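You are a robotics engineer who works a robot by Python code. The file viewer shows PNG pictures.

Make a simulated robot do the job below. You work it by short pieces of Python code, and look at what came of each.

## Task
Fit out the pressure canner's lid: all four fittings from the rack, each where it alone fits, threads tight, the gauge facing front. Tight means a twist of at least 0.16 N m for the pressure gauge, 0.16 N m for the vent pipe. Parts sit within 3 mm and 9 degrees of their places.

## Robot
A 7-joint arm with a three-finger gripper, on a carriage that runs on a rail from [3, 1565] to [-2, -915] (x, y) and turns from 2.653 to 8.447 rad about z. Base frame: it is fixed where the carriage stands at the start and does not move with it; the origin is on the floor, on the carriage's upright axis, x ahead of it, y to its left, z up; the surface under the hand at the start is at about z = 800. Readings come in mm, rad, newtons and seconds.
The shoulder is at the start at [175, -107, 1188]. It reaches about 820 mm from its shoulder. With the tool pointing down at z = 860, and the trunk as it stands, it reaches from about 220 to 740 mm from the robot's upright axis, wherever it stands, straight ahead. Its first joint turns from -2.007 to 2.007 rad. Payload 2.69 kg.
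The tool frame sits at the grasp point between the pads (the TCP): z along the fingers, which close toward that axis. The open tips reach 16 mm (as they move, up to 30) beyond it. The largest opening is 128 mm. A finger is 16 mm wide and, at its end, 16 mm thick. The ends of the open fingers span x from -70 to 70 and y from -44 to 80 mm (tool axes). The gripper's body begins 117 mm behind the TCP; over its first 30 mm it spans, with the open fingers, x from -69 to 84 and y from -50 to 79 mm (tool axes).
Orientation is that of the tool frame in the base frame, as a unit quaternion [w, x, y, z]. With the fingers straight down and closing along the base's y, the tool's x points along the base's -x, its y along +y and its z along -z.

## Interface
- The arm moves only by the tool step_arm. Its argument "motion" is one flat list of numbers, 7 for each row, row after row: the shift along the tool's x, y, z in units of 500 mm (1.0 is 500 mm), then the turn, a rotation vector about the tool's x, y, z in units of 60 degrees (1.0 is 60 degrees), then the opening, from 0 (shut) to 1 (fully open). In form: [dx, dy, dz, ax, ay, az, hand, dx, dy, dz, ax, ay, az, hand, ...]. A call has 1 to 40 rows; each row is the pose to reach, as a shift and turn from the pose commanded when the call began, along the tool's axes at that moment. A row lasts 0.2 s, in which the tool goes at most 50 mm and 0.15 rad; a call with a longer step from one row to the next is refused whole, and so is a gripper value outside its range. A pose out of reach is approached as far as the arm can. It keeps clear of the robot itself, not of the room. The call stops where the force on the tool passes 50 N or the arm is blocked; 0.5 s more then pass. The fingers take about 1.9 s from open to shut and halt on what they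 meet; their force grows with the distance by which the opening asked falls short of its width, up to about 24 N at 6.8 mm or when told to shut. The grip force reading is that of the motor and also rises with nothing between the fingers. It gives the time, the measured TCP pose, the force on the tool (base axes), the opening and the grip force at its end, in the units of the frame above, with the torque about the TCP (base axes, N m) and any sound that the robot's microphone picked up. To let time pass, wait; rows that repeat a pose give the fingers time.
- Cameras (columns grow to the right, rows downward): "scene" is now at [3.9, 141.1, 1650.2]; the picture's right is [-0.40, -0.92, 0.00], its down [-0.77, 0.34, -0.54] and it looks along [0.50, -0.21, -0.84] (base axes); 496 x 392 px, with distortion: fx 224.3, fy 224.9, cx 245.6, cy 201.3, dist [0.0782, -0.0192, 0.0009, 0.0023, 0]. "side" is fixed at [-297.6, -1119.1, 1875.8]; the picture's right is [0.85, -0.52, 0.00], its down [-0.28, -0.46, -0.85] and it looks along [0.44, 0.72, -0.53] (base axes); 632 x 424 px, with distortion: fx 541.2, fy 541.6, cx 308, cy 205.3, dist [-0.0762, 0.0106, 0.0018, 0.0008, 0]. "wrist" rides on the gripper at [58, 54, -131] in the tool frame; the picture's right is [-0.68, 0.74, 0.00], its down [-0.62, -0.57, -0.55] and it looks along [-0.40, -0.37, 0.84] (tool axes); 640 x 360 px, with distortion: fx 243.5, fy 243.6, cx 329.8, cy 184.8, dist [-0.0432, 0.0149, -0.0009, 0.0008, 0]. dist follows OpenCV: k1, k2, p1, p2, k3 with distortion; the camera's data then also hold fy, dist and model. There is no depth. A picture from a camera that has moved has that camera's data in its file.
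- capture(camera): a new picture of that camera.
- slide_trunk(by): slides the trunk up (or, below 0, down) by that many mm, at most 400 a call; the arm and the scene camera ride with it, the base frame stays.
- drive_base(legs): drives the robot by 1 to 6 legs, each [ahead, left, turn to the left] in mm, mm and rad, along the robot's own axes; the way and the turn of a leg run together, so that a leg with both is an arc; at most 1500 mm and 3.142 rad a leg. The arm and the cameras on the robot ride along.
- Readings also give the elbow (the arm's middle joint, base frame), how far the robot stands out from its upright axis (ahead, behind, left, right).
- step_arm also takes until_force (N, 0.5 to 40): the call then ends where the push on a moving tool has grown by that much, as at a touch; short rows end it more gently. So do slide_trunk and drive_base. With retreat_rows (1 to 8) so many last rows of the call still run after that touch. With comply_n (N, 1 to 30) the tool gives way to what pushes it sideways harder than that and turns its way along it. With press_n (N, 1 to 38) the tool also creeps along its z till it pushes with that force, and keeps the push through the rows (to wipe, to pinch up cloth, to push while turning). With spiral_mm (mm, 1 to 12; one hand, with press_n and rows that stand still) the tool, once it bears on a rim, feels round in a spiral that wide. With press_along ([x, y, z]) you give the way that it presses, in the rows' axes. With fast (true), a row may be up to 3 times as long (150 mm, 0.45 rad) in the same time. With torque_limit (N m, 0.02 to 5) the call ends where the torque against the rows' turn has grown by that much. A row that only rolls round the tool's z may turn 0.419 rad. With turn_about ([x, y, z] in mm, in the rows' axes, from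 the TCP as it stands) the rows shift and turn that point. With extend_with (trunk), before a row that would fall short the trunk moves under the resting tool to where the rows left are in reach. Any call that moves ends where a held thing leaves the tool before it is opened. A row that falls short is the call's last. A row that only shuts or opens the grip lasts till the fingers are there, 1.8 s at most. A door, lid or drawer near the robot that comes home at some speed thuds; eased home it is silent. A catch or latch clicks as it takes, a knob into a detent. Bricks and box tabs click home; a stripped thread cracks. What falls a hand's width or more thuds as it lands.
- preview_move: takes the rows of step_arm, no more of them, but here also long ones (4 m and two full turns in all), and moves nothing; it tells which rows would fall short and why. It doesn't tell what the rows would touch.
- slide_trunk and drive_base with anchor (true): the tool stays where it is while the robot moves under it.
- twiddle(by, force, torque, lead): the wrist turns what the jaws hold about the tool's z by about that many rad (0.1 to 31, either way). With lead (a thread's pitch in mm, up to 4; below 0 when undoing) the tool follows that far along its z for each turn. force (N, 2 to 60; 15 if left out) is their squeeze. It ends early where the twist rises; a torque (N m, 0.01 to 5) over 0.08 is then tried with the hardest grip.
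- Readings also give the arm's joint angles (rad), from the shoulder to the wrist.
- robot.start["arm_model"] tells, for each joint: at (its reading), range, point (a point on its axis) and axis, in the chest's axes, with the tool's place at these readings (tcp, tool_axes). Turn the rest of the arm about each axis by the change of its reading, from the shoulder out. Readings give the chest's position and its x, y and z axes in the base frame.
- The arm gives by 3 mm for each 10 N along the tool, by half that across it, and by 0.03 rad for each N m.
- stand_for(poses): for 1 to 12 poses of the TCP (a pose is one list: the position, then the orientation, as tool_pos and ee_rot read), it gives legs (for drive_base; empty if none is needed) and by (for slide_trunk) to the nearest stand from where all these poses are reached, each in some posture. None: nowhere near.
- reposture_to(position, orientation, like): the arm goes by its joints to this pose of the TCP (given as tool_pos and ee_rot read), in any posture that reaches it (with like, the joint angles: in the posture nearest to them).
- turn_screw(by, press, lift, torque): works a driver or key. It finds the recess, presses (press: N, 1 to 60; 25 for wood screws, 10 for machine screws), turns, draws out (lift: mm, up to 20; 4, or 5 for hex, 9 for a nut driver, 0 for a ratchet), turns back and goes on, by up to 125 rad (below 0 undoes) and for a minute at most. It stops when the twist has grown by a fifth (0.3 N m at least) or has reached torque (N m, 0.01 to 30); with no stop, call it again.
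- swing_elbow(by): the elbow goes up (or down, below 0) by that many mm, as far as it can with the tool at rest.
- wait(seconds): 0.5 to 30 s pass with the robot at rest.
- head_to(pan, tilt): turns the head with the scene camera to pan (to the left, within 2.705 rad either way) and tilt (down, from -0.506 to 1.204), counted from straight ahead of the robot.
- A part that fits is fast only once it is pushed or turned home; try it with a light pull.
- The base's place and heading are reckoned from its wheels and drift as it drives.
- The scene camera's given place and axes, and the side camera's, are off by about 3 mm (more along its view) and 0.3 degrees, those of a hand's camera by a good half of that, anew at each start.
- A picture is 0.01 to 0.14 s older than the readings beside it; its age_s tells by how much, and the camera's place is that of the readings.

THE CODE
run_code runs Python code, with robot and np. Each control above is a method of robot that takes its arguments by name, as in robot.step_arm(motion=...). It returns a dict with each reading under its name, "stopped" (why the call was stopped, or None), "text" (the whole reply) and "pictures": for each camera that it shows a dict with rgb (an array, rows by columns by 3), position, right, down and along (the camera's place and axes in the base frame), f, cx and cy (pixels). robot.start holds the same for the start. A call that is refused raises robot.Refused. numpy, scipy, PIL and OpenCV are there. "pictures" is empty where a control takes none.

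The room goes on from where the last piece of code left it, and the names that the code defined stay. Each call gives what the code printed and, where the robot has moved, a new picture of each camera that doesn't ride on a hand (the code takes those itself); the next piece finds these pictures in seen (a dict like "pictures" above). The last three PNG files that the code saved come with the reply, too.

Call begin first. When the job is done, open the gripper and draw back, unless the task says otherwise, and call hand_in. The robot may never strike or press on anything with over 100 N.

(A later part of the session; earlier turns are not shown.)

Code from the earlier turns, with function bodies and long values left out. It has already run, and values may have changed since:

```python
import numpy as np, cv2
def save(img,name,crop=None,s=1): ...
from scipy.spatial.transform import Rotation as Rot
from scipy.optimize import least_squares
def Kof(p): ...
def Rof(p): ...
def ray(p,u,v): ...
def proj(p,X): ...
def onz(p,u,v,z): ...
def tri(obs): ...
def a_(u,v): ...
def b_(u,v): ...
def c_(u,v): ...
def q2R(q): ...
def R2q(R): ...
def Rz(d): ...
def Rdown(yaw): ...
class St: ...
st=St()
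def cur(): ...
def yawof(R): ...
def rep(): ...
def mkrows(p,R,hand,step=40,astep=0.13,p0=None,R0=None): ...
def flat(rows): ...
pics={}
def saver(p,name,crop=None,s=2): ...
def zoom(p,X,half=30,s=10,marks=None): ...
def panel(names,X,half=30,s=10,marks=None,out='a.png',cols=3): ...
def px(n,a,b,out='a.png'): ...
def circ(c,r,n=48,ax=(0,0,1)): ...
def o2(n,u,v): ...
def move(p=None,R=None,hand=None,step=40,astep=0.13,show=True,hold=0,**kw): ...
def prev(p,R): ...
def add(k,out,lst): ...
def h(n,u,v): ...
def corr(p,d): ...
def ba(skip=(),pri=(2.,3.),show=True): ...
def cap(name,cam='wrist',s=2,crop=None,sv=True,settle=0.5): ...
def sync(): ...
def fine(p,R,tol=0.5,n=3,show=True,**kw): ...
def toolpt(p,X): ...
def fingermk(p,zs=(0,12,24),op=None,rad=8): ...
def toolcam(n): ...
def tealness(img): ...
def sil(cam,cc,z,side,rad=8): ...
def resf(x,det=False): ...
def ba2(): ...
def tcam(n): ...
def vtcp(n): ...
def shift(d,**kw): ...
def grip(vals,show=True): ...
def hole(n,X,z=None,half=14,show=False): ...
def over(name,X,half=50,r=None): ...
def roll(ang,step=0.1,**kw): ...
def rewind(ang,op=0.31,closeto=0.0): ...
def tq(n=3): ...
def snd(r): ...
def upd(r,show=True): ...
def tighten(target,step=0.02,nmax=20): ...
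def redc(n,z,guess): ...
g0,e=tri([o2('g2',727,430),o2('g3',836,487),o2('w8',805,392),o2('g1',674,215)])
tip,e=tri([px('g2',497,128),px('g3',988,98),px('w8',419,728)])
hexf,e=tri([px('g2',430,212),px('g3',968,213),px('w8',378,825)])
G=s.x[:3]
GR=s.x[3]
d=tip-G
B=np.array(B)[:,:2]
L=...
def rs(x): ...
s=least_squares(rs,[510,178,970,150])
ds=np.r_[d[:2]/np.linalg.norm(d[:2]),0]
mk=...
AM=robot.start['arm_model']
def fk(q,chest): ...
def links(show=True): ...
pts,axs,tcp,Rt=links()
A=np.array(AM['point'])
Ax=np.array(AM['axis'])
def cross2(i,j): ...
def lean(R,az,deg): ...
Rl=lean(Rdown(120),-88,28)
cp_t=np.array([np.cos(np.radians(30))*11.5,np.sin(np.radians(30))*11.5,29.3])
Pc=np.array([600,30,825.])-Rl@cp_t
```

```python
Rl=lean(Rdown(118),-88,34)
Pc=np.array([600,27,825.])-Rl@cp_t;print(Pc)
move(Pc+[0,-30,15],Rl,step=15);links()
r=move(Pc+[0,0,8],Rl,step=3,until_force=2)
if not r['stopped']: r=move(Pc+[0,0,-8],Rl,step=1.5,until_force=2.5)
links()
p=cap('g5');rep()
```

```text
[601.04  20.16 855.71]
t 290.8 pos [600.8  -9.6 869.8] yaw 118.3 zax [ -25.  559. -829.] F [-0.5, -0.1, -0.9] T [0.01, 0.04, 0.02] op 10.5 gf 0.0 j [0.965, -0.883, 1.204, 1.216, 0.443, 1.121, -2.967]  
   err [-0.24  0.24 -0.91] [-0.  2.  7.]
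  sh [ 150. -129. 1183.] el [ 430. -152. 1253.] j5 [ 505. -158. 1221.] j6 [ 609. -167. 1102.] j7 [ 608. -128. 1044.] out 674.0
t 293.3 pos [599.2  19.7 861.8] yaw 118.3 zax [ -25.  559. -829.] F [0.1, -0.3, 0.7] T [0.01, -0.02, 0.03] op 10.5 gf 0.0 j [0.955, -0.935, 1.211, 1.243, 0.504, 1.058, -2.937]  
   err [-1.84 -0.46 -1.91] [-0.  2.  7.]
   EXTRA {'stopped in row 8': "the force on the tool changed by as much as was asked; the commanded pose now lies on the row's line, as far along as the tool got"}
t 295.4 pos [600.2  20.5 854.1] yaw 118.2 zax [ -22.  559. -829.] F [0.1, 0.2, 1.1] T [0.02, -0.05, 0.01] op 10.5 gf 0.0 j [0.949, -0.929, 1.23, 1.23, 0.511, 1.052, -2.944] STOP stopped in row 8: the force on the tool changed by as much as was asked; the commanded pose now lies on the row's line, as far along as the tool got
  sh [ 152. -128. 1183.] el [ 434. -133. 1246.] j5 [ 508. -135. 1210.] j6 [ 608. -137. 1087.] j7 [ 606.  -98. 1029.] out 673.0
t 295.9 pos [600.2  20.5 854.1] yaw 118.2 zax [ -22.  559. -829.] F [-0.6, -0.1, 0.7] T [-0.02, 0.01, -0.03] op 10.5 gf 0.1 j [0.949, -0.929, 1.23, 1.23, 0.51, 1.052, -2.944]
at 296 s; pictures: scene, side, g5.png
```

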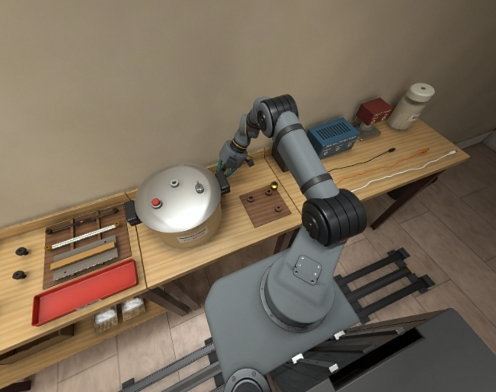

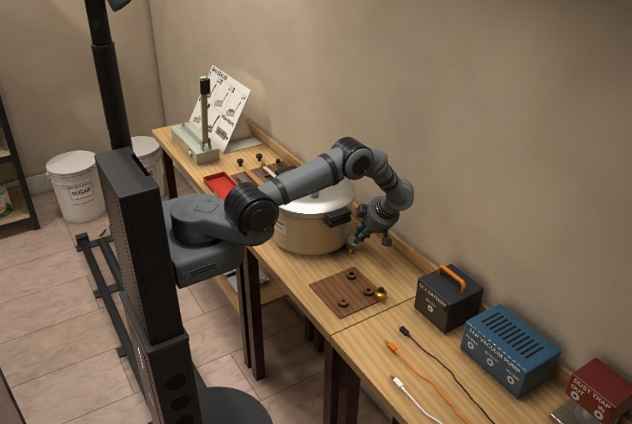

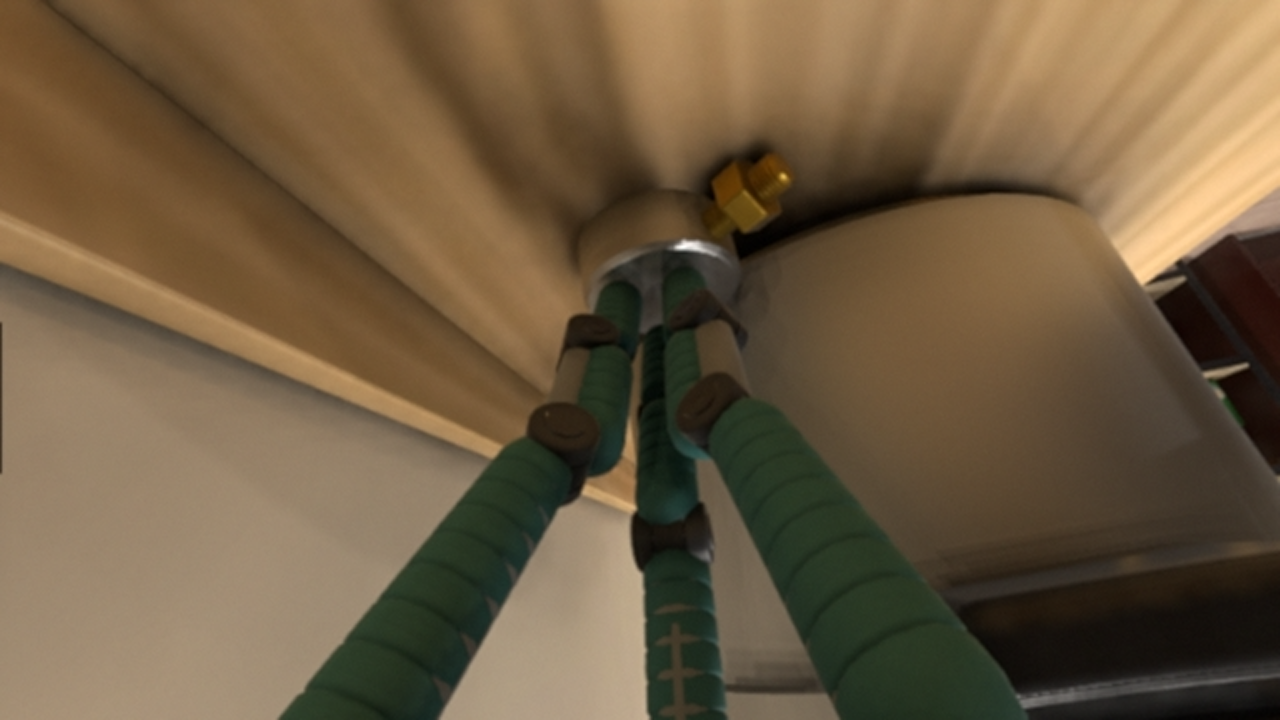

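```python
def drag(dy,leandeg,dx=0,yaw=118,N=4):
    p0,R0=st.cmd;cpt=p0+R0@cp_t
    R1=lean(Rdown(yaw),-88,leandeg);p1=cpt+[dx,dy,0]-R1@cp_t
    return move(p1,R1,step=3,press_n=N,press_along=[float(x) for x in R0.T@[0,0,-1]])
r=drag(-25,31)
links();p=cap('g6');rep()
```

```text
t 297.9 pos [600.7  -5.2 851.4] yaw 118.2 zax [ -17.  515. -857.] F [-0.2, 0.5, -0.9] T [-0.02, -0.02, -0.01] op 10.5 gf 0.0 j [0.962, -0.915, 1.22, 1.243, 0.464, 1.021, -2.922]  
  sh [ 150. -129. 1183.] el [ 432. -142. 1249.] j5 [ 506. -146. 1213.] j6 [ 605. -150. 1089.] j7 [ 604. -114. 1030.] out 671.0
t 298.4 pos [600.7  -4.8 851.5] yaw 118.2 zax [ -17.  515. -857.] F [-1.2, 0.0, 0.5] T [-0.01, 0.03, 0.0] op 10.5 gf 0.0 j [0.962, -0.916, 1.22, 1.244, 0.464, 1.021, -2.922]
at 298 s; pictures: scene, side, g6.png
```

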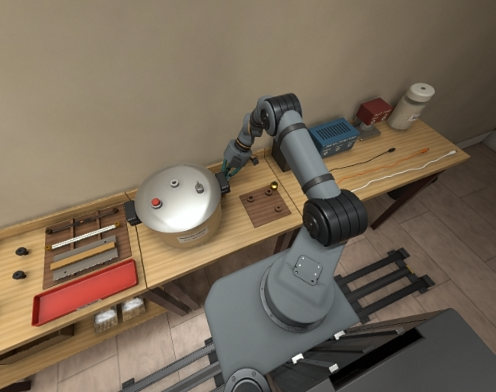

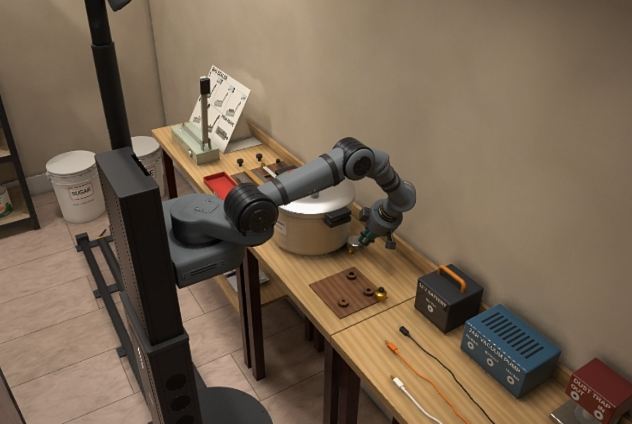

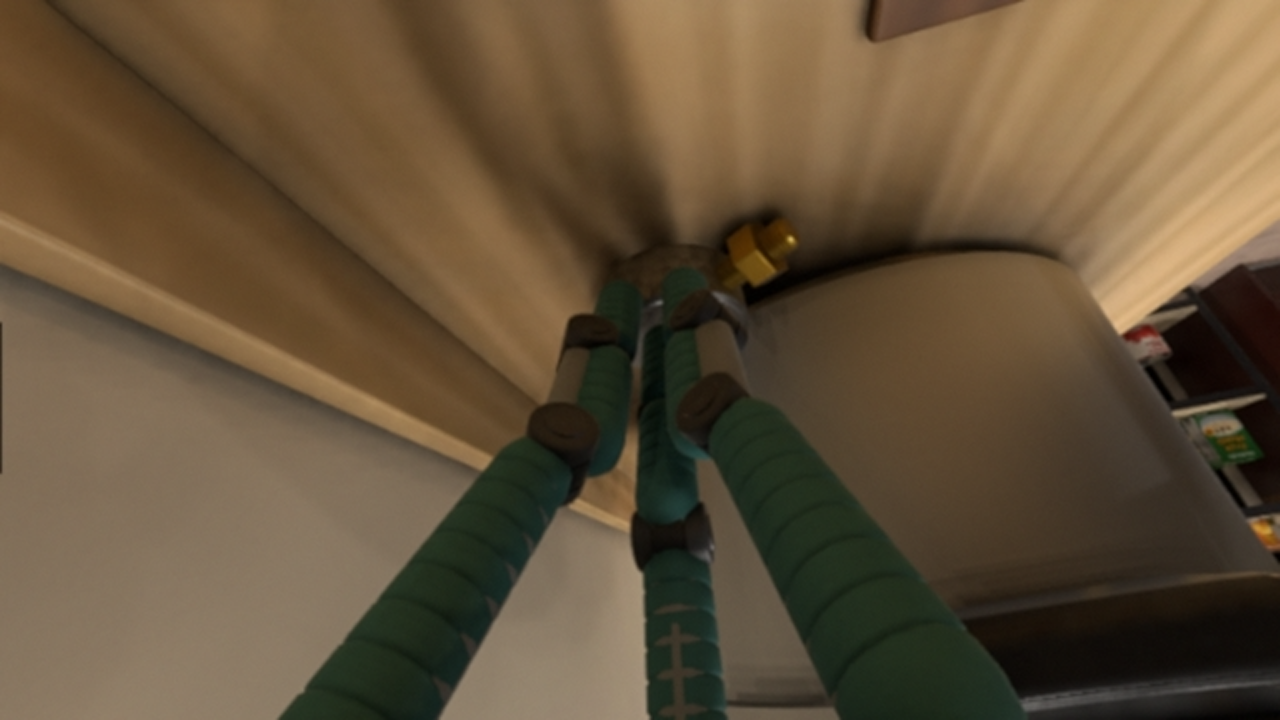

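```python
for n,uv in [('g4',(767,209)),('g5',(779,170)),('g6',(786,235))]: print(n,onz(*o2(n,*uv),813))
sync();shift([0,0,12],step=4)
Rl=lean(Rdown(118),-88,34)
Pc=np.array([600,32,825.])-Rl@cp_t
r=move(Pc+[0,0,6],Rl,step=3,until_force=2)
if not r['stopped']: r=move(Pc+[0,0,-8],Rl,step=1.5,until_force=2.5)
dn=[float(x) for x in cur()[1].T@[0,0,-1]]
r=upd(robot.step_arm(motion=[0,0,0,0,0,0,st.hand]*8,press_n=7,press_along=dn));print(r.get('mean force'))
p=cap('g7',sv=False);rep()
sync()
r=move(st.cmd[0]+[0,-8,0],None,step=1,press_n=7,press_along=dn)
p=cap('g8',sv=False);rep()
for n in ('g7','g8'): save(pics[n]['rgb'],n+'.png',(260,60,420,190),5)
```

```text
g4 [552.32   4.99 813.  ]
g5 [552.9    4.74 813.  ]
g6 [550.48   4.28 813.  ]
t 299.4 pos [601.2  -5.4 862.9] yaw 118.0 zax [ -14.  516. -856.] F [-0.1, 0.0, 0.4] T [0.0, -0.01, 0.0] op 10.5 gf 0.2 j [0.963, -0.918, 1.189, 1.257, 0.45, 1.035, -2.909]  
   err [ 0.5 -0.6 -0.6] [ 1. -2. -3.]
t 302.0 pos [601.3  24.8 860.5] yaw 117.7 zax [ -21.  558. -830.] F [0.0, 0.5, 0.3] T [0.0, -0.01, 0.0] op 10.5 gf 0.1 j [0.949, -0.942, 1.213, 1.25, 0.522, 1.037, -2.923]  
   err [ 0.26 -0.36 -1.21] [-2.  4. -4.]
   EXTRA {'stopped in row 6': "the force on the tool changed by as much as was asked; the commanded pose now lies on the row's line, as far along as the tool got"}
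t 303.6 pos [600.6  24.8 855.9] yaw 117.7 zax [ -21.  558. -830.] F [0.3, -0.6, 0.0] T [0.01, -0.02, -0.01] op 10.5 gf 0.0 j [0.948, -0.941, 1.223, 1.244, 0.527, 1.031, -2.927] STOP stopped in row 6: the force on the tool changed by as much as was asked; the commanded pose now lies on the row's line, as far along as the tool got
t 305.4 pos [602.8  24.7 853.8] yaw 117.6 zax [ -14.  557. -830.] F [0.4, -0.9, 6.3] T [-0.01, -0.1, -0.01] op 10.0 gf 0.1 j [0.948, -0.939, 1.229, 1.239, 0.532, 1.028, -2.932]  
[0.63, -0.41, 5.63]
t 305.9 pos [602.8  24.7 853.8] yaw 117.6 zax [ -14.  557. -830.] F [1.1, -1.2, 6.5] T [0.0, -0.08, 0.0] op 10.0 gf 0.1 j [0.948, -0.939, 1.229, 1.239, 0.532, 1.028, -2.932]  
t 307.7 pos [601.4  19.  856.1] yaw 117.5 zax [ -18.  563. -826.] F [0.7, 2.0, 7.6] T [0.15, 0.03, 0.0] op 10.0 gf 0.0 j [0.949, -0.927, 1.236, 1.23, 0.524, 1.045, -2.944]  
t 308.2 pos [601.4  18.8 855.9] yaw 117.5 zax [ -18.  563. -826.] F [-0.2, 2.5, 6.7] T [0.11, -0.01, 0.0] op 10.0 gf 0.1 j [0.948, -0.925, 1.236, 1.23, 0.524, 1.047, -2.944]
at 308 s; pictures: scene, side, g7.png, g8.png
```

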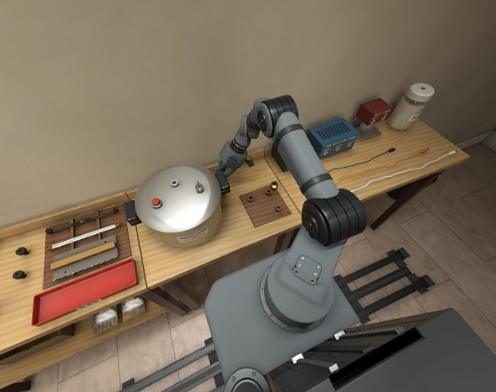

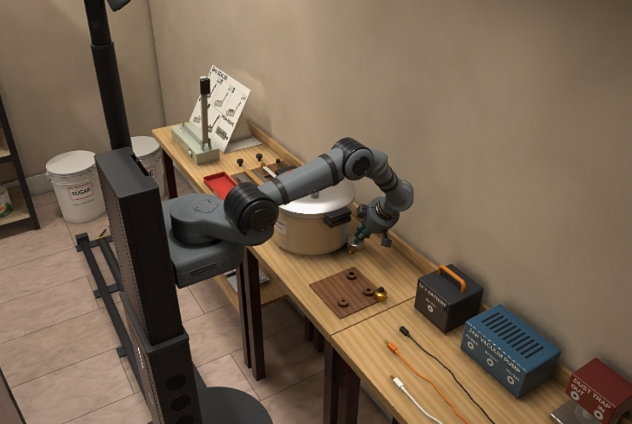

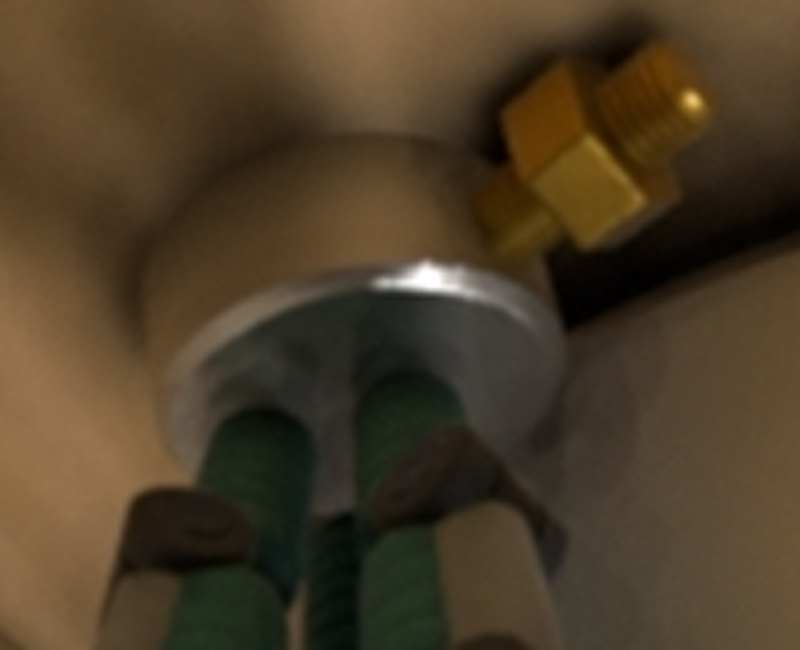

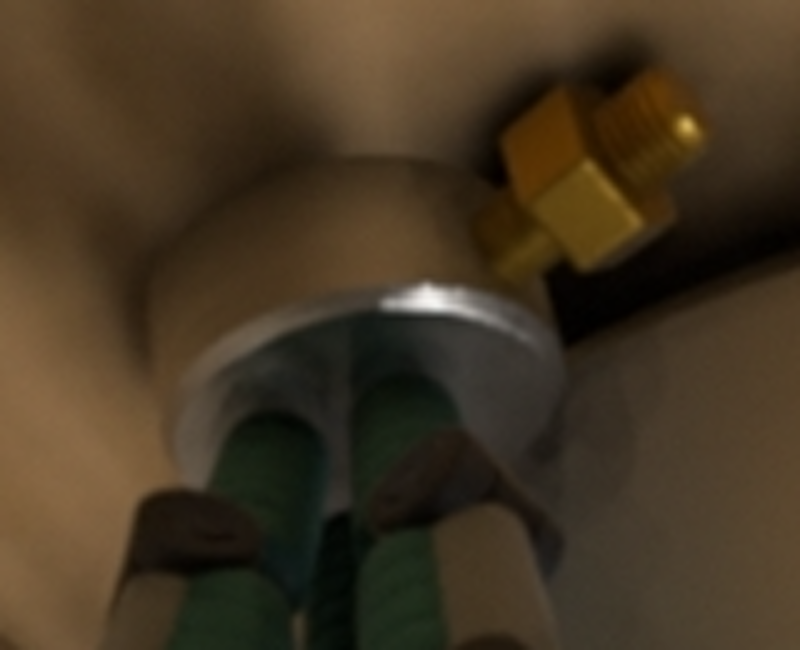

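```python
sync();shift([0,-5,15],step=4)
shift([0,-50,20],step=15)
move([580,-90,920],Rdown(85),hand=0.3);links()
Rh=lean(Rdown(70),220,47);print(Rh[:,2])
Gc=np.array([597.5,40.7,813.]);sd=np.array([np.cos(np.radians(218)),np.sin(np.radians(218)),0])
def lowmid(op): 
    r=op/2+8;return np.array([np.cos(np.radians(30))*r/2,np.sin(np.radians(30))*r/2,30])
Ph=Gc+sd*40+[0,0,-2.5]-Rh@lowmid(30);print(Ph)
prev(Ph+[0,-40,50],Rh)
```

```text
t 309.4 pos [600.2  12.1 865.6] yaw 117.6 zax [ -18.  554. -832.] F [-0.3, 0.1, 0.8] T [-0.03, 0.05, 0.0] op 10.3 gf 0.0 j [0.96, -0.927, 1.197, 1.251, 0.497, 1.061, -2.934]  
   err [-1.2 -1.7 -5.3] [-10.  -2.   2.]
t 310.7 pos [601.6 -38.7 887.1] yaw 117.6 zax [ -18.  554. -832.] F [-0.2, 0.2, 0.3] T [-0.02, 0.05, 0.01] op 10.3 gf 0.1 j [0.976, -0.838, 1.166, 1.218, 0.387, 1.176, -2.979]  
   err [ 0.2 -2.5 -3.8] [-10.  -2.   2.]
t 312.5 pos [579.8 -91.6 915.5] yaw 85.2 zax [    3.    -6. -1000.] F [-0.6, -0.4, 0.3] T [0.0, 0.03, -0.02] op 38.4 gf 0.0 j [0.84, -0.906, 0.836, 1.599, -0.223, 0.82, -1.63]  
   err [-0.2 -1.6 -4.5] [-6. -3.  4.]
  sh [ 165. -117. 1184.] el [ 402. -102. 1350.] j5 [ 477.  -97. 1316.] j6 [ 579.  -90. 1196.] j7 [ 579.  -90. 1126.] out 633.0
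[ 0.56  0.47 -0.68]
[555.18   7.01 839.37]
every row is in reach
at 313 s; pictures: scene, side
```

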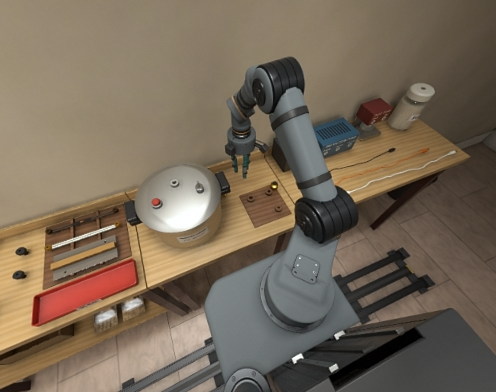

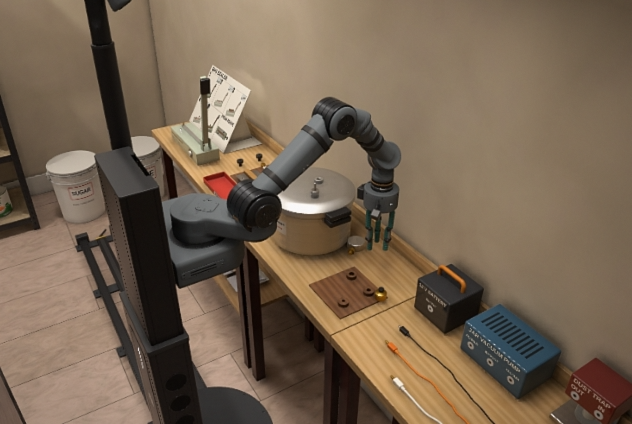

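```python
sync()
move([555,-70,915],Rh,astep=0.08);links()
r=move(Ph+[-12,-25,35],Rh,step=8,until_force=3);links()
p=cap('h1');rep()
```

```text
t 317.6 pos [555.2 -70.5 914.3] yaw 69.7 zax [ 562.  470. -681.] F [0.9, -0.7, 0.1] T [0.0, 0.02, 0.04] op 38.4 gf 0.0 j [-1.45, 2.293, 1.251, 1.061, 0.632, 1.264, -3.021]  
   err [ 0.2 -0.5 -0.7] [ 3. -0. -4.]
  sh [  79.  156. 1180.] el [ 267.  -56. 1237.] j5 [ 320. -115. 1212.] j6 [ 397. -202. 1105.] j7 [ 437. -169. 1057.] out 595.0
   EXTRA {'out of reach, approached as far as the arm can': 'row 6 (row 6: joint 2, 7 at its end (1 is at the shoulder); short by 9.0 mm and 0.017 rad)'}
t 319.5 pos [551.1 -40.2 892.8] yaw 69.7 zax [ 556.  472. -685.] F [0.7, -0.6, -0.1] T [-0.01, 0.0, 0.01] op 38.4 gf 0.0 j [-1.58, 2.354, 1.302, 1.087, 0.73, 1.164, -3.023]  
   err [  7.92 -22.21  18.43] [ 4.  8. -2.]
  sh [  59.  156. 1187.] el [ 263.  -44. 1230.] j5 [ 318.  -98. 1199.] j6 [ 395. -174. 1083.] j7 [ 434. -141. 1035.] out 591.0
t 320.0 pos [551.3 -40.5 892.9] yaw 69.7 zax [ 556.  472. -685.] F [-0.4, -0.3, 0.5] T [0.04, 0.0, 0.02] op 38.4 gf 0.1 j [-1.58, 2.354, 1.302, 1.086, 0.73, 1.164, -3.023]
at 320 s; pictures: scene, side, h1.png
```

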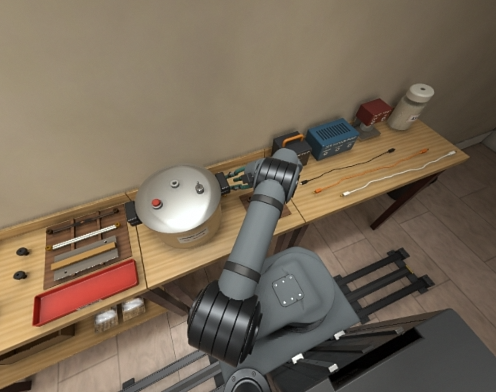

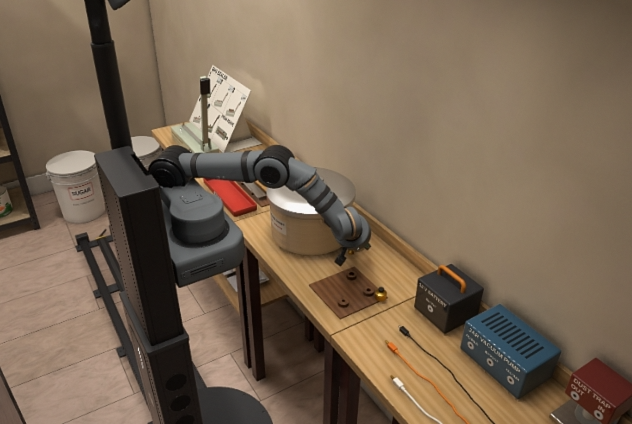

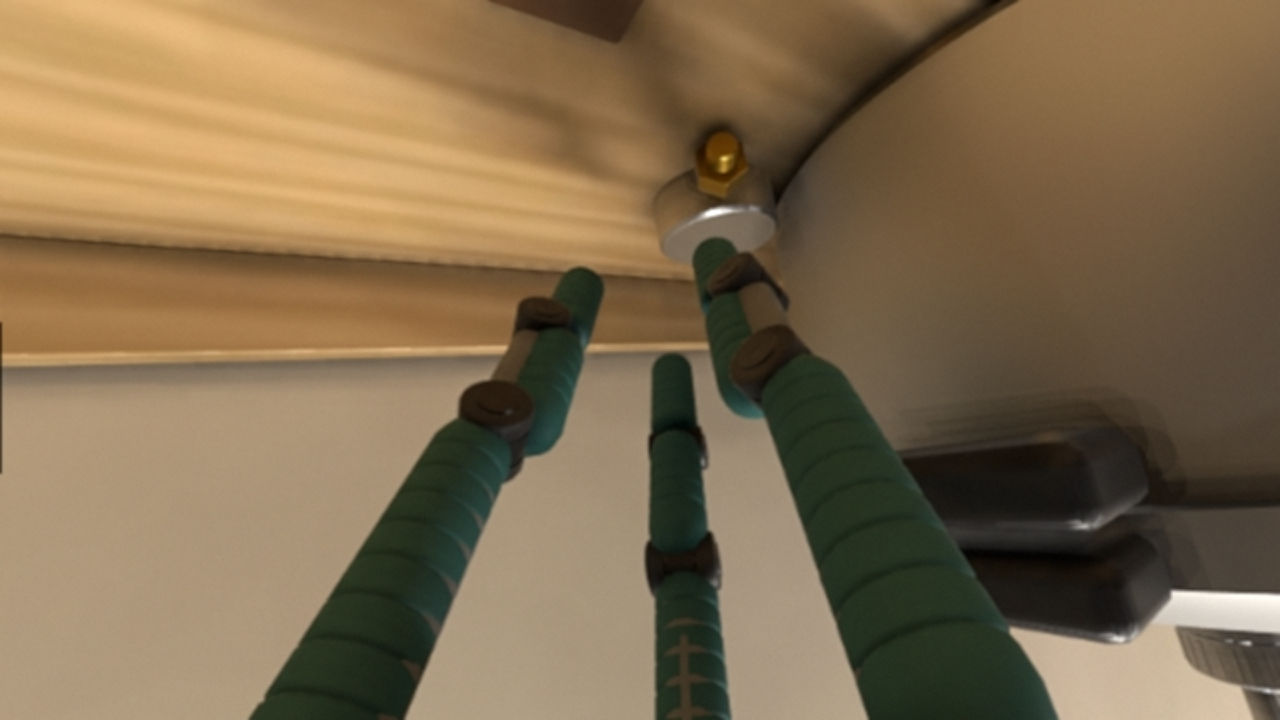

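```python
sync();move([545,-90,940],Rh,step=10);links()
RNG=np.array(AM['range'])
def ik(p,R,q0,chest,fix1=None):
    def f(x):
        q=x if fix1 is None else np.r_[fix1,x]
        _,_,t,Rt=fk(q,chest);return np.r_[t-p,200*Rot.from_matrix(Rt@R.T).as_rotvec()]
    lo,hi=RNG.T
    if fix1 is not None: q0=q0[1:];lo=lo[1:];hi=hi[1:]
    s=least_squares(f,np.clip(q0,lo+1e-3,hi-1e-3),bounds=(lo,hi),max_nfev=80)
    return (s.x if fix1 is None else np.r_[fix1,s.x]),np.linalg.norm(s.fun)
def scan(p,R,chest=None,q1s=(-1,-.5,0,.5,1,1.5)):
    chest=st.r['chest position'] if chest is None else chest
    for q1 in q1s:
        got=[]
        for j5,j6,j7 in [(0,1,0),(0,-1,0),(2,1,-2),(-2,1,2),(2,-1,-2),(-2,-1,2),(2,1,2),(-2,-1,-2)]:
            q,e=ik(p,R,np.array([q1,-q1,.8,1.6,j5,j6,j7]),chest,q1)
            if e<.5 and not any(np.abs(q-g).max()<.05 for g in got): got.append(q);print(q,np.round(fk(q,chest)[0][3]))
for psi,a in [(70,30),(190,150)]:
    R=lean(Rdown(psi),220,47);print(psi);scan(Ph,R)
```

```text
t 321.9 pos [545.  -90.6 940.8] yaw 70.2 zax [ 558.  473. -682.] F [-0.1, -0.5, -0.5] T [-0.05, 0.03, -0.01] op 38.4 gf 0.1 j [-1.429, 2.32, 1.229, 1.019, 0.553, 1.346, -3.016]  
   err [ 0.  -0.6  0.8] [1. 1. 4.]
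  sh [  83.  154. 1187.] el [ 260.  -65. 1250.] j5 [ 310. -128. 1231.] j6 [ 388. -224. 1132.] j7 [ 427. -191. 1084.] out 585.0
70
[-1.    1.79  1.22  1.73 -1.41 -0.96 -0.01] [ 344.  -69. 1253.]
[-1.    1.79  1.22  1.73  1.22  0.96  2.62] [ 344.  -69. 1253.]
[-0.5   1.28  1.17  2.1  -1.1  -0.98 -0.44] [ 396. -122. 1266.]
[-0.5   1.28  1.17  2.1   1.52  0.98  2.18] [ 396. -122. 1266.]
[ 0.    0.6   1.2   2.35 -0.68 -1.17 -0.68] [ 449. -159. 1258.]
[0.   0.6  1.2  2.35 1.83 1.17 1.82] [ 449. -159. 1258.]
[ 0.5  -0.26  1.22  2.4  -0.31 -1.36 -0.55] [ 472. -142. 1254.]
[ 0.5  -0.26  1.22  2.4   2.06  1.36  1.82] [ 472. -142. 1254.]
[ 1.   -1.03  1.18  2.22 -0.22 -1.21 -0.37] [ 424. -124. 1265.]
[ 1.   -1.03  1.18  2.22  2.26  1.21  2.1 ] [ 424. -124. 1265.]
[ 1.5  -1.6   1.19  1.89 -0.39 -0.9  -0.24] [ 350. -129. 1261.]
[ 1.5  -1.6   1.19  1.89  2.27  0.9   2.43] [ 350. -129. 1261.]
190
[-1.    1.79  1.22  1.73  1.22  0.96  0.53] [ 343.  -69. 1253.]
[-1.    1.79  1.22  1.73 -1.41 -0.96 -2.11] [ 344.  -69. 1253.]
[-0.5   1.28  1.17  2.1   1.52  0.98  0.08] [ 396. -122. 1266.]
[-0.5   1.28  1.17  2.1  -1.1  -0.98 -2.54] [ 396. -122. 1266.]
[ 0.    0.6   1.2   2.35  1.83  1.17 -0.28] [ 449. -159. 1258.]
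[ 0.    0.6   1.2   2.35 -0.68 -1.17 -2.78] [ 449. -159. 1258.]
[ 0.5  -0.26  1.22  2.4   2.06  1.36 -0.28] [ 472. -142. 1254.]
[ 0.5  -0.26  1.22  2.4  -0.31 -1.36 -2.65] [ 472. -142. 1254.]
[ 1.   -1.03  1.18  2.22  2.26  1.21  0.01] [ 424. -124. 1265.]
[ 1.   -1.03  1.18  2.22 -0.22 -1.21 -2.47] [ 424. -124. 1265.]
[ 1.5  -1.6   1.19  1.89  2.27  0.9   0.33] [ 350. -130. 1261.]
[ 1.5  -1.6   1.19  1.89 -0.39 -0.9  -2.33] [ 350. -130. 1261.]
at 322 s; pictures: scene, side
```

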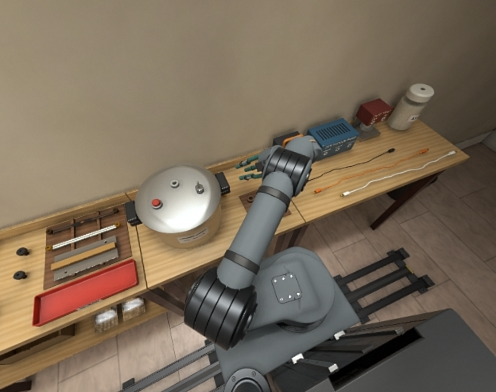

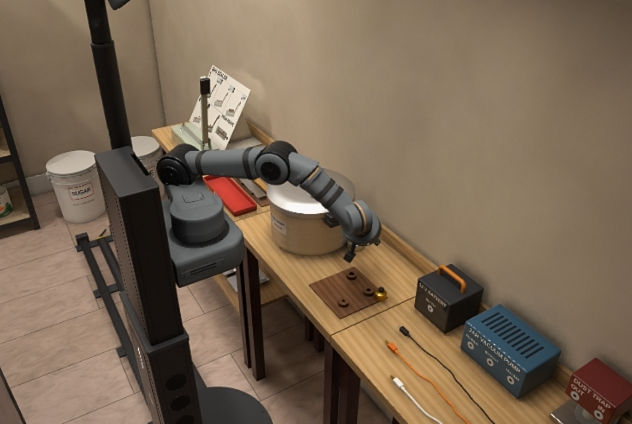

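```python
move([530,-100,975],Rh,step=15)
def rollc(ang,step=0.3):
    c0=st.cmd;n=int(np.ceil(abs(ang)/step))
    rows=[[0,0,0,0,0,ang*k/n/(np.pi/3),st.hand] for k in range(1,n+1)]
    r=upd(robot.step_arm(motion=flat(rows)))
    st.cmd=(c0[0],c0[1]@Rz(np.degrees(ang))) if not r['stopped'] and not any('out of reach' in k for k in r) else cur()
    return r
rollc(4.2);links()
```

```text
t 322.9 pos [ 529.9 -101.1  974.7] yaw 70.2 zax [ 559.  474. -681.] F [0.4, 0.6, 0.0] T [0.0, 0.0, -0.02] op 38.4 gf 0.2 j [-1.447, 2.368, 1.136, 1.045, 0.494, 1.419, -3.004]  
   err [-0.1 -1.1 -0.3] [ 2. -1.  4.]
t 326.3 pos [ 530.1 -101.5  975.2] yaw -170.8 zax [ 556.  469. -687.] F [0.2, -1.0, -0.1] T [0.04, -0.03, 0.02] op 38.4 gf 0.1 j [-0.541, 1.588, 0.771, 1.913, 0.733, 1.143, 0.777]  
  sh [ 195.   81. 1180.] el [ 308. -114. 1361.] j5 [ 340. -170. 1310.] j6 [ 375. -231. 1168.] j7 [ 414. -198. 1120.] out 571.0
at 326 s; pictures: scene, side
```

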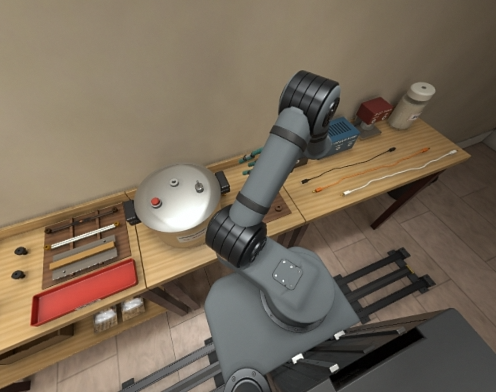

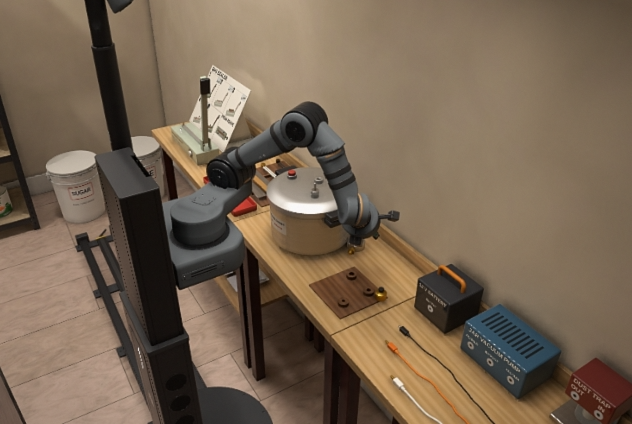

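```python
save(seen['side']['rgb'],'a.png',(320,180,420,260),8)
rollc(2*np.pi-4.2);links()
move([545,-70,920],Rh,step=12);links()
r=move(Ph+[-12,-18,28],Rh,step=8,until_force=3);links()
p=cap('h2');rep()
```

```text
t 328.1 pos [ 530.3 -101.4  974.3] yaw 70.0 zax [ 555.  467. -689.] F [-0.1, 0.1, 0.0] T [0.01, 0.01, 0.0] op 38.4 gf 0.1 j [-0.3, 1.332, 0.719, 2.101, 0.855, 1.059, 2.744]  
  sh [ 210.   47. 1186.] el [ 321. -138. 1379.] j5 [ 350. -187. 1319.] j6 [ 375. -230. 1169.] j7 [ 414. -197. 1120.] out 571.0
t 329.8 pos [543.2 -71.  919.6] yaw 70.4 zax [ 554.  467. -689.] F [1.1, -0.5, -0.1] T [-0.03, 0.03, -0.02] op 38.4 gf 0.1 j [-0.401, 1.361, 0.899, 2.068, 1.061, 0.983, 2.587]  
   err [-1.8 -1.  -0.4] [-9.  5.  6.]
  sh [ 204.   62. 1186.] el [ 346. -140. 1337.] j5 [ 373. -179. 1270.] j6 [ 389. -202. 1114.] j7 [ 428. -169. 1065.] out 584.0
t 333.3 pos [543.2 -12.5 867.9] yaw 70.3 zax [ 555.  467. -689.] F [-0.3, 0.1, -0.3] T [0.0, -0.01, -0.05] op 38.4 gf 0.0 j [-0.592, 1.456, 1.065, 2.077, 1.326, 0.946, 2.363]  
   err [ 0.02 -1.51  0.53] [-8.  5.  4.]
  sh [ 190.   88. 1186.] el [ 364. -116. 1294.] j5 [ 387. -142. 1220.] j6 [ 387. -142. 1061.] j7 [ 426. -110. 1013.] out 583.0
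t 333.8 pos [543.3 -12.5 867.8] yaw 70.3 zax [ 555.  467. -689.] F [-0.2, -0.1, -0.2] T [0.03, 0.0, 0.01] op 38.4 gf 0.1 j [-0.592, 1.456, 1.065, 2.077, 1.326, 0.946, 2.363]
at 334 s; pictures: scene, side, a.png, h2.png
```

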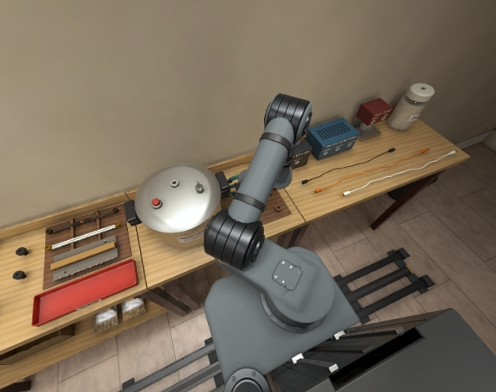

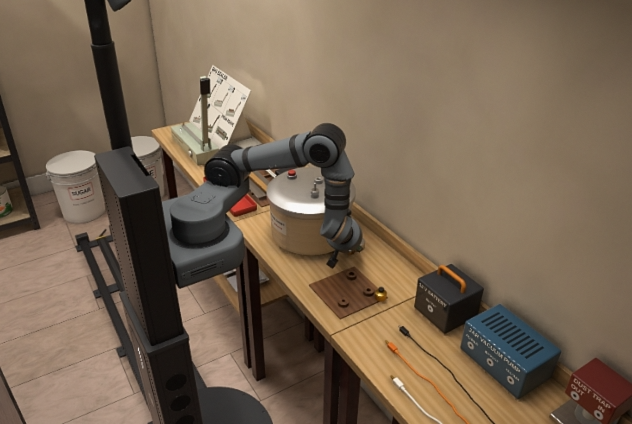

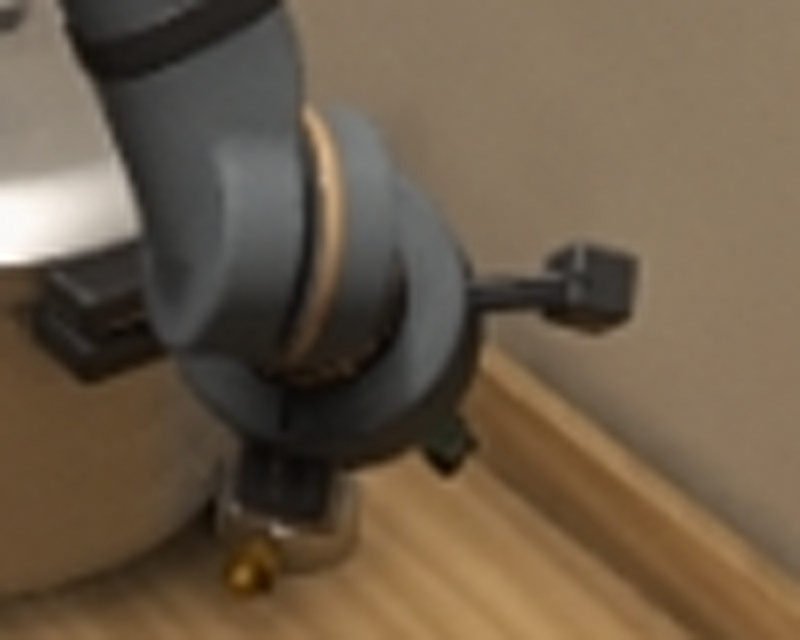

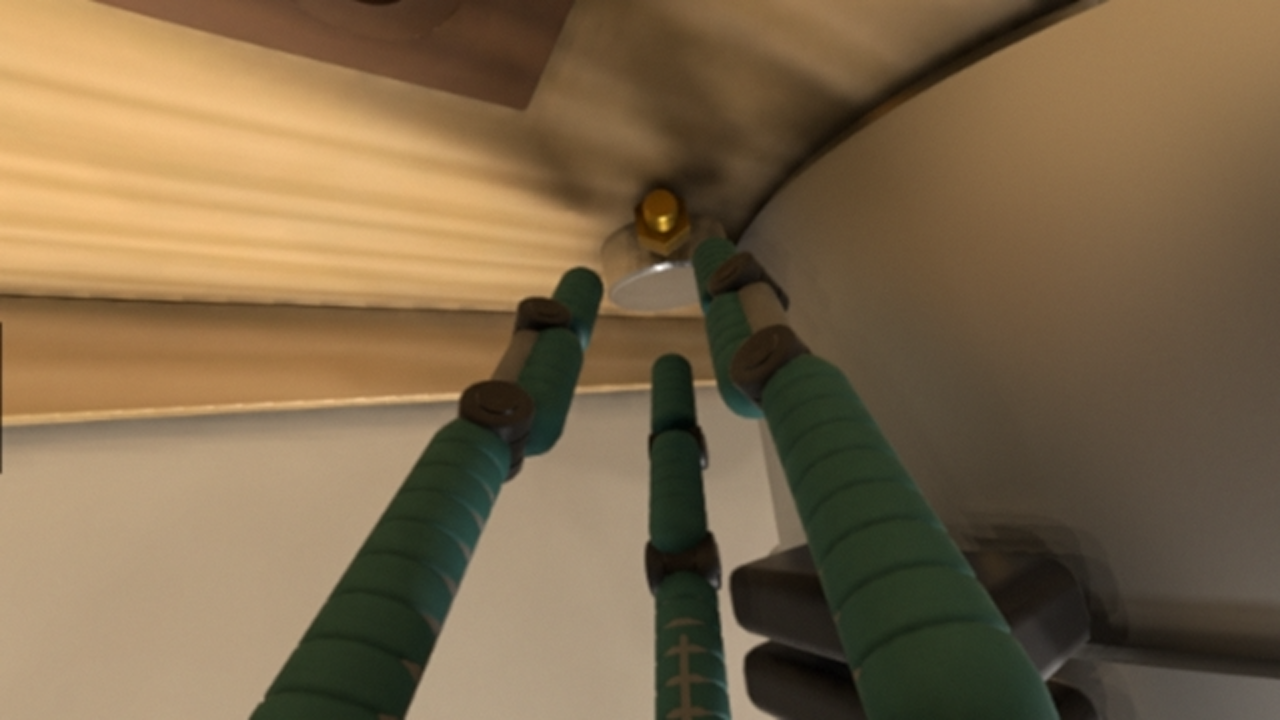

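```python
t2,e=tri([o2('h1',721,147),o2('h2',658,205),o2('g5',779,170),o2('g6',786,235)]);print(t2,e)
print(onz(*o2('h2',658,205),813),vtcp('h2')[0])
r=move(Ph+[-2,-1,8],Rh,step=4,until_force=2.5);links()
p=cap('h3',sv=False);rep();pv,Rv=vtcp('h3');print(pv,pv+Rv@lowmid(38))
save(p['rgb'],'a.png',(250,70,410,200),6)
```

```text
[551.38   4.8  811.28] [0.94 1.36 1.77 1.54]
[547.63   1.03 813.  ] [541.97 -13.22 867.06]
   EXTRA {'stopped in row 7': "the force on the tool changed by as much as was asked; the commanded pose now lies on the row's line, as far along as the tool got"}
t 335.7 pos [549.5   0.  853.9] yaw 70.4 zax [ 555.  468. -688.] F [0.1, -1.0, 0.0] T [0.11, -0.03, 0.09] op 38.4 gf 0.0 j [-0.614, 1.44, 1.114, 2.046, 1.375, 0.949, 2.342] STOP stopped in row 7: the force on the tool changed by as much as was asked; the commanded pose now lies on the row's line, as far along as the tool got
  sh [ 188.   91. 1186.] el [ 373. -110. 1281.] j5 [ 396. -135. 1206.] j6 [ 394. -133. 1047.] j7 [ 433. -100.  999.] out 590.0
t 336.2 pos [549.4  -0.1 853.9] yaw 70.3 zax [ 554.  469. -689.] F [0.2, -0.6, 0.1] T [0.11, 0.02, 0.08] op 38.4 gf 0.1 j [-0.614, 1.44, 1.114, 2.046, 1.375, 0.949, 2.342]  
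[549.88  -1.76 852.89] [559.38   6.37 822.45]
at 336 s; pictures: scene, side, a.png
```

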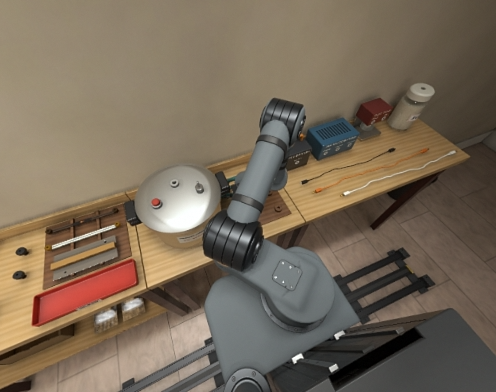

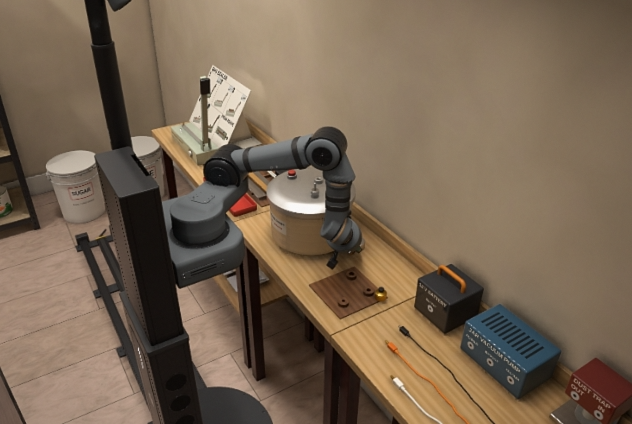

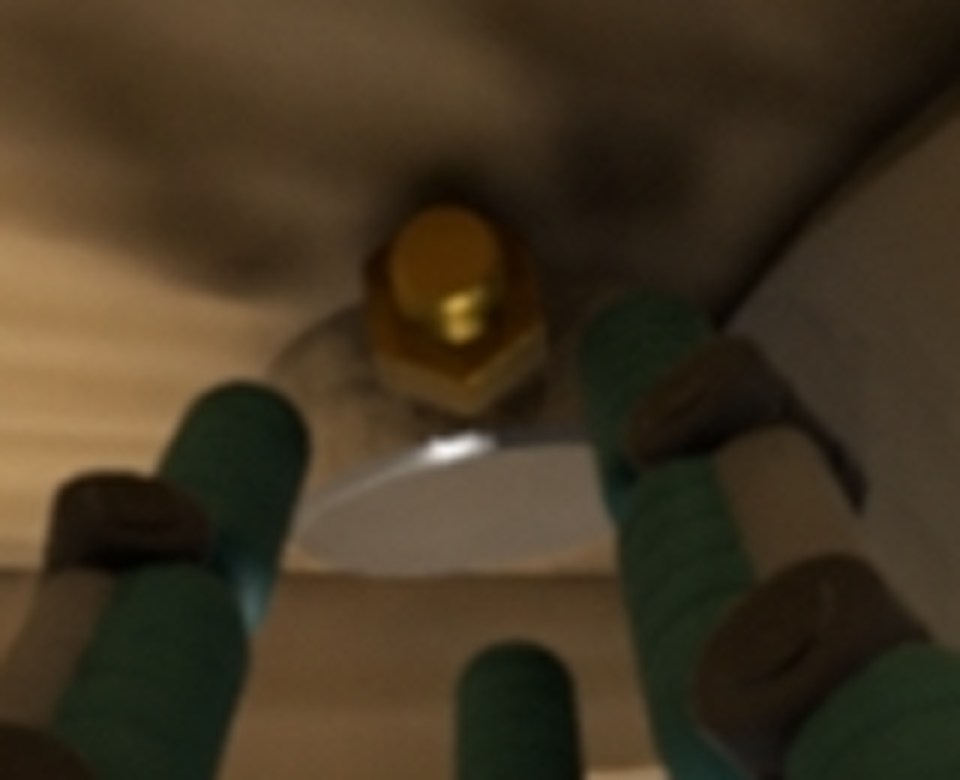

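```python
sync();shift([0,-6,2],step=2)
Rh=lean(Rdown(81),231,50)
Gc=np.array([597,40.2,812.5])
Ph=Gc+sd*40.5+[0,0,-2]-Rh@lowmid(30);print(Ph)
move(Ph+[-5,-9,10],Rh,step=4,astep=0.05)
r=move(Ph,Rh,step=2,until_force=2.5);links()
p=cap('h4',sv=False);rep();pv,Rv=vtcp('h4');print(pv,pv+Rv@lowmid(38))
save(p['rgb'],'a.png',(250,70,410,200),6)
```

```text
t 337.4 pos [549.2  -7.6 855.9] yaw 70.3 zax [ 555.  467. -689.] F [0.5, 0.4, -0.9] T [-0.01, 0.02, -0.02] op 38.4 gf 0.1 j [-0.6, 1.438, 1.105, 2.047, 1.363, 0.946, 2.347]  
   err [-0.2 -1.5  0. ] [-2. -1. -1.]
[555.27   3.15 838.59]
t 338.7 pos [550.   -7.2 848.3] yaw 80.4 zax [ 487.  592. -642.] F [-0.2, -0.5, 0.6] T [0.02, 0.01, -0.02] op 38.4 gf 0.0 j [-0.443, 1.292, 1.185, 1.927, 1.107, 1.028, 2.384]  
   err [-0.27 -1.35 -0.29] [ 2.  1. -9.]
t 340.7 pos [555.2   2.  837.9] yaw 80.4 zax [ 487.  592. -642.] F [-0.2, -0.2, 0.7] T [-0.01, 0.0, 0.01] op 38.4 gf 0.0 j [-0.466, 1.283, 1.218, 1.906, 1.15, 1.025, 2.368]  
   err [-0.07 -1.15 -0.69] [ 2.  1. -9.]
  sh [ 200.   71. 1186.] el [ 393. -134. 1252.] j5 [ 418. -161. 1178.] j6 [ 420. -163. 1020.] j7 [ 454. -121.  975.] out 592.0
t 341.2 pos [555.2   2.  837.9] yaw 80.4 zax [ 487.  592. -642.] F [0.4, -0.4, -0.8] T [0.0, 0.0, -0.01] op 38.4 gf 0.0 j [-0.466, 1.285, 1.218, 1.908, 1.152, 1.023, 2.368]  
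[555.08   1.6  838.34] [564.1   12.74 808.73]
at 341 s; pictures: scene, side, a.png
```

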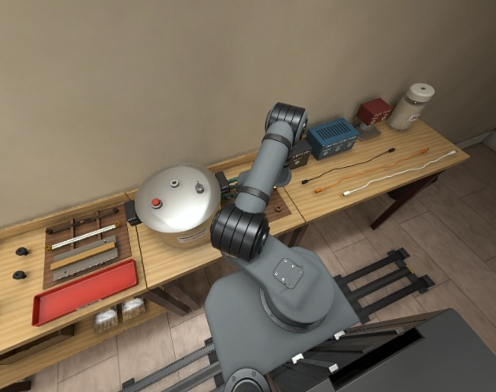

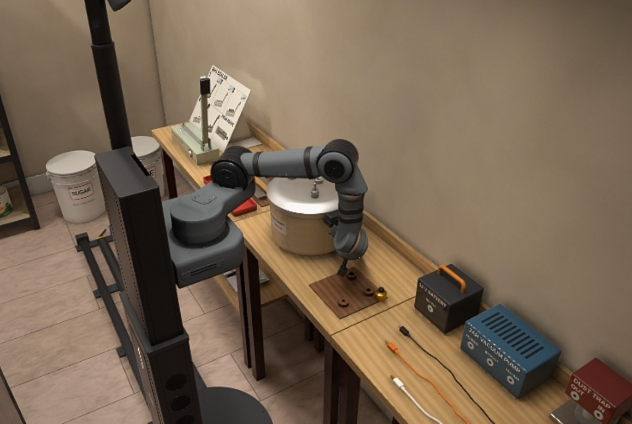

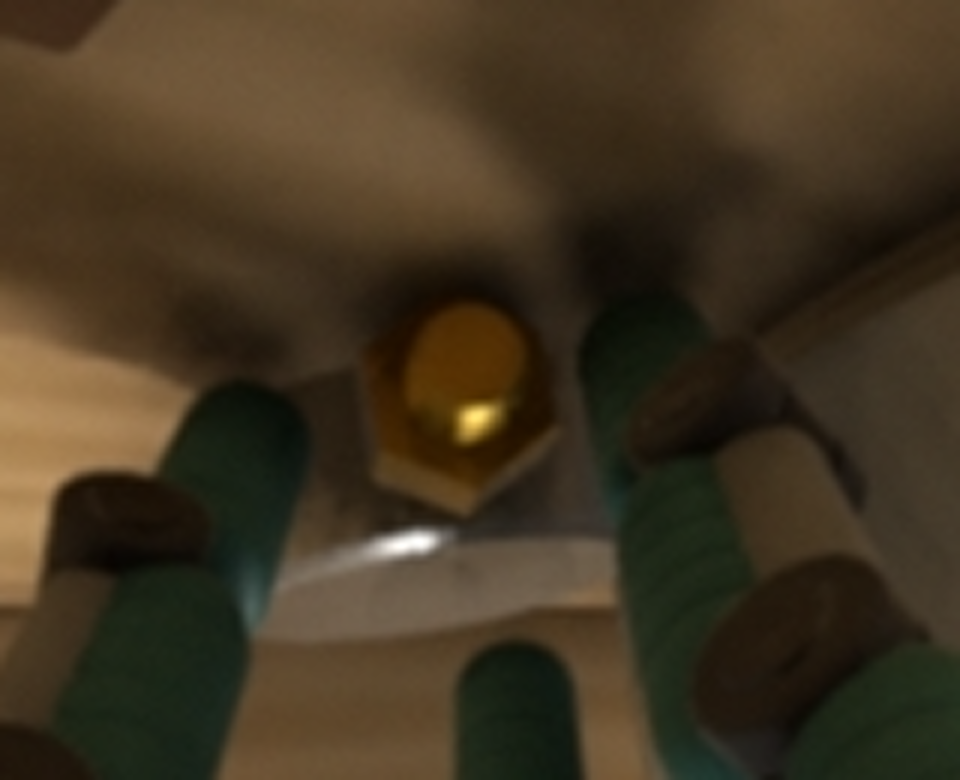

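```python
grip([0.27,0.245,0.22,0.195,0.17,0.165,0.165])
p=cap('h5',sv=False);rep()
r=shift([4,-15,0],step=2,until_force=10)
p=cap('h6',sv=False);rep()
for n in ('h5','h6'): save(pics[n]['rgb'],n+'.png',(230,60,450,200),4)
```

```text
t 343.1 pos [555.3   1.9 837.7] yaw 81.0 zax [ 485.  595. -641.] F [1.3, -0.3, -0.2] T [0.01, 0.01, -0.01] op 28.8 gf 22.2 j [-0.464, 1.283, 1.22, 1.904, 1.148, 1.025, 2.363]  
t 343.6 pos [555.3   2.  837.7] yaw 81.0 zax [ 485.  595. -641.] F [1.0, -0.3, -0.1] T [0.0, 0.01, 0.0] op 28.8 gf 22.0 j [-0.464, 1.283, 1.22, 1.904, 1.148, 1.025, 2.363]  
t 345.7 pos [559.9 -12.4 839. ] yaw 81.0 zax [ 483.  596. -642.] F [0.0, 0.4, 0.2] T [0.05, 0.02, 0.03] op 28.5 gf 21.2 j [-0.412, 1.244, 1.223, 1.871, 1.105, 1.033, 2.4]  
   err [ 0.63 -0.55  0.41] [ 1. -1. -1.]
t 346.2 pos [559.9 -12.4 839. ] yaw 81.0 zax [ 483.  598. -640.] F [-0.9, -0.2, 1.3] T [0.08, 0.03, 0.02] op 28.5 gf 20.3 j [-0.412, 1.244, 1.223, 1.871, 1.105, 1.031, 2.4]
at 346 s; pictures: scene, side, h5.png, h6.png
```

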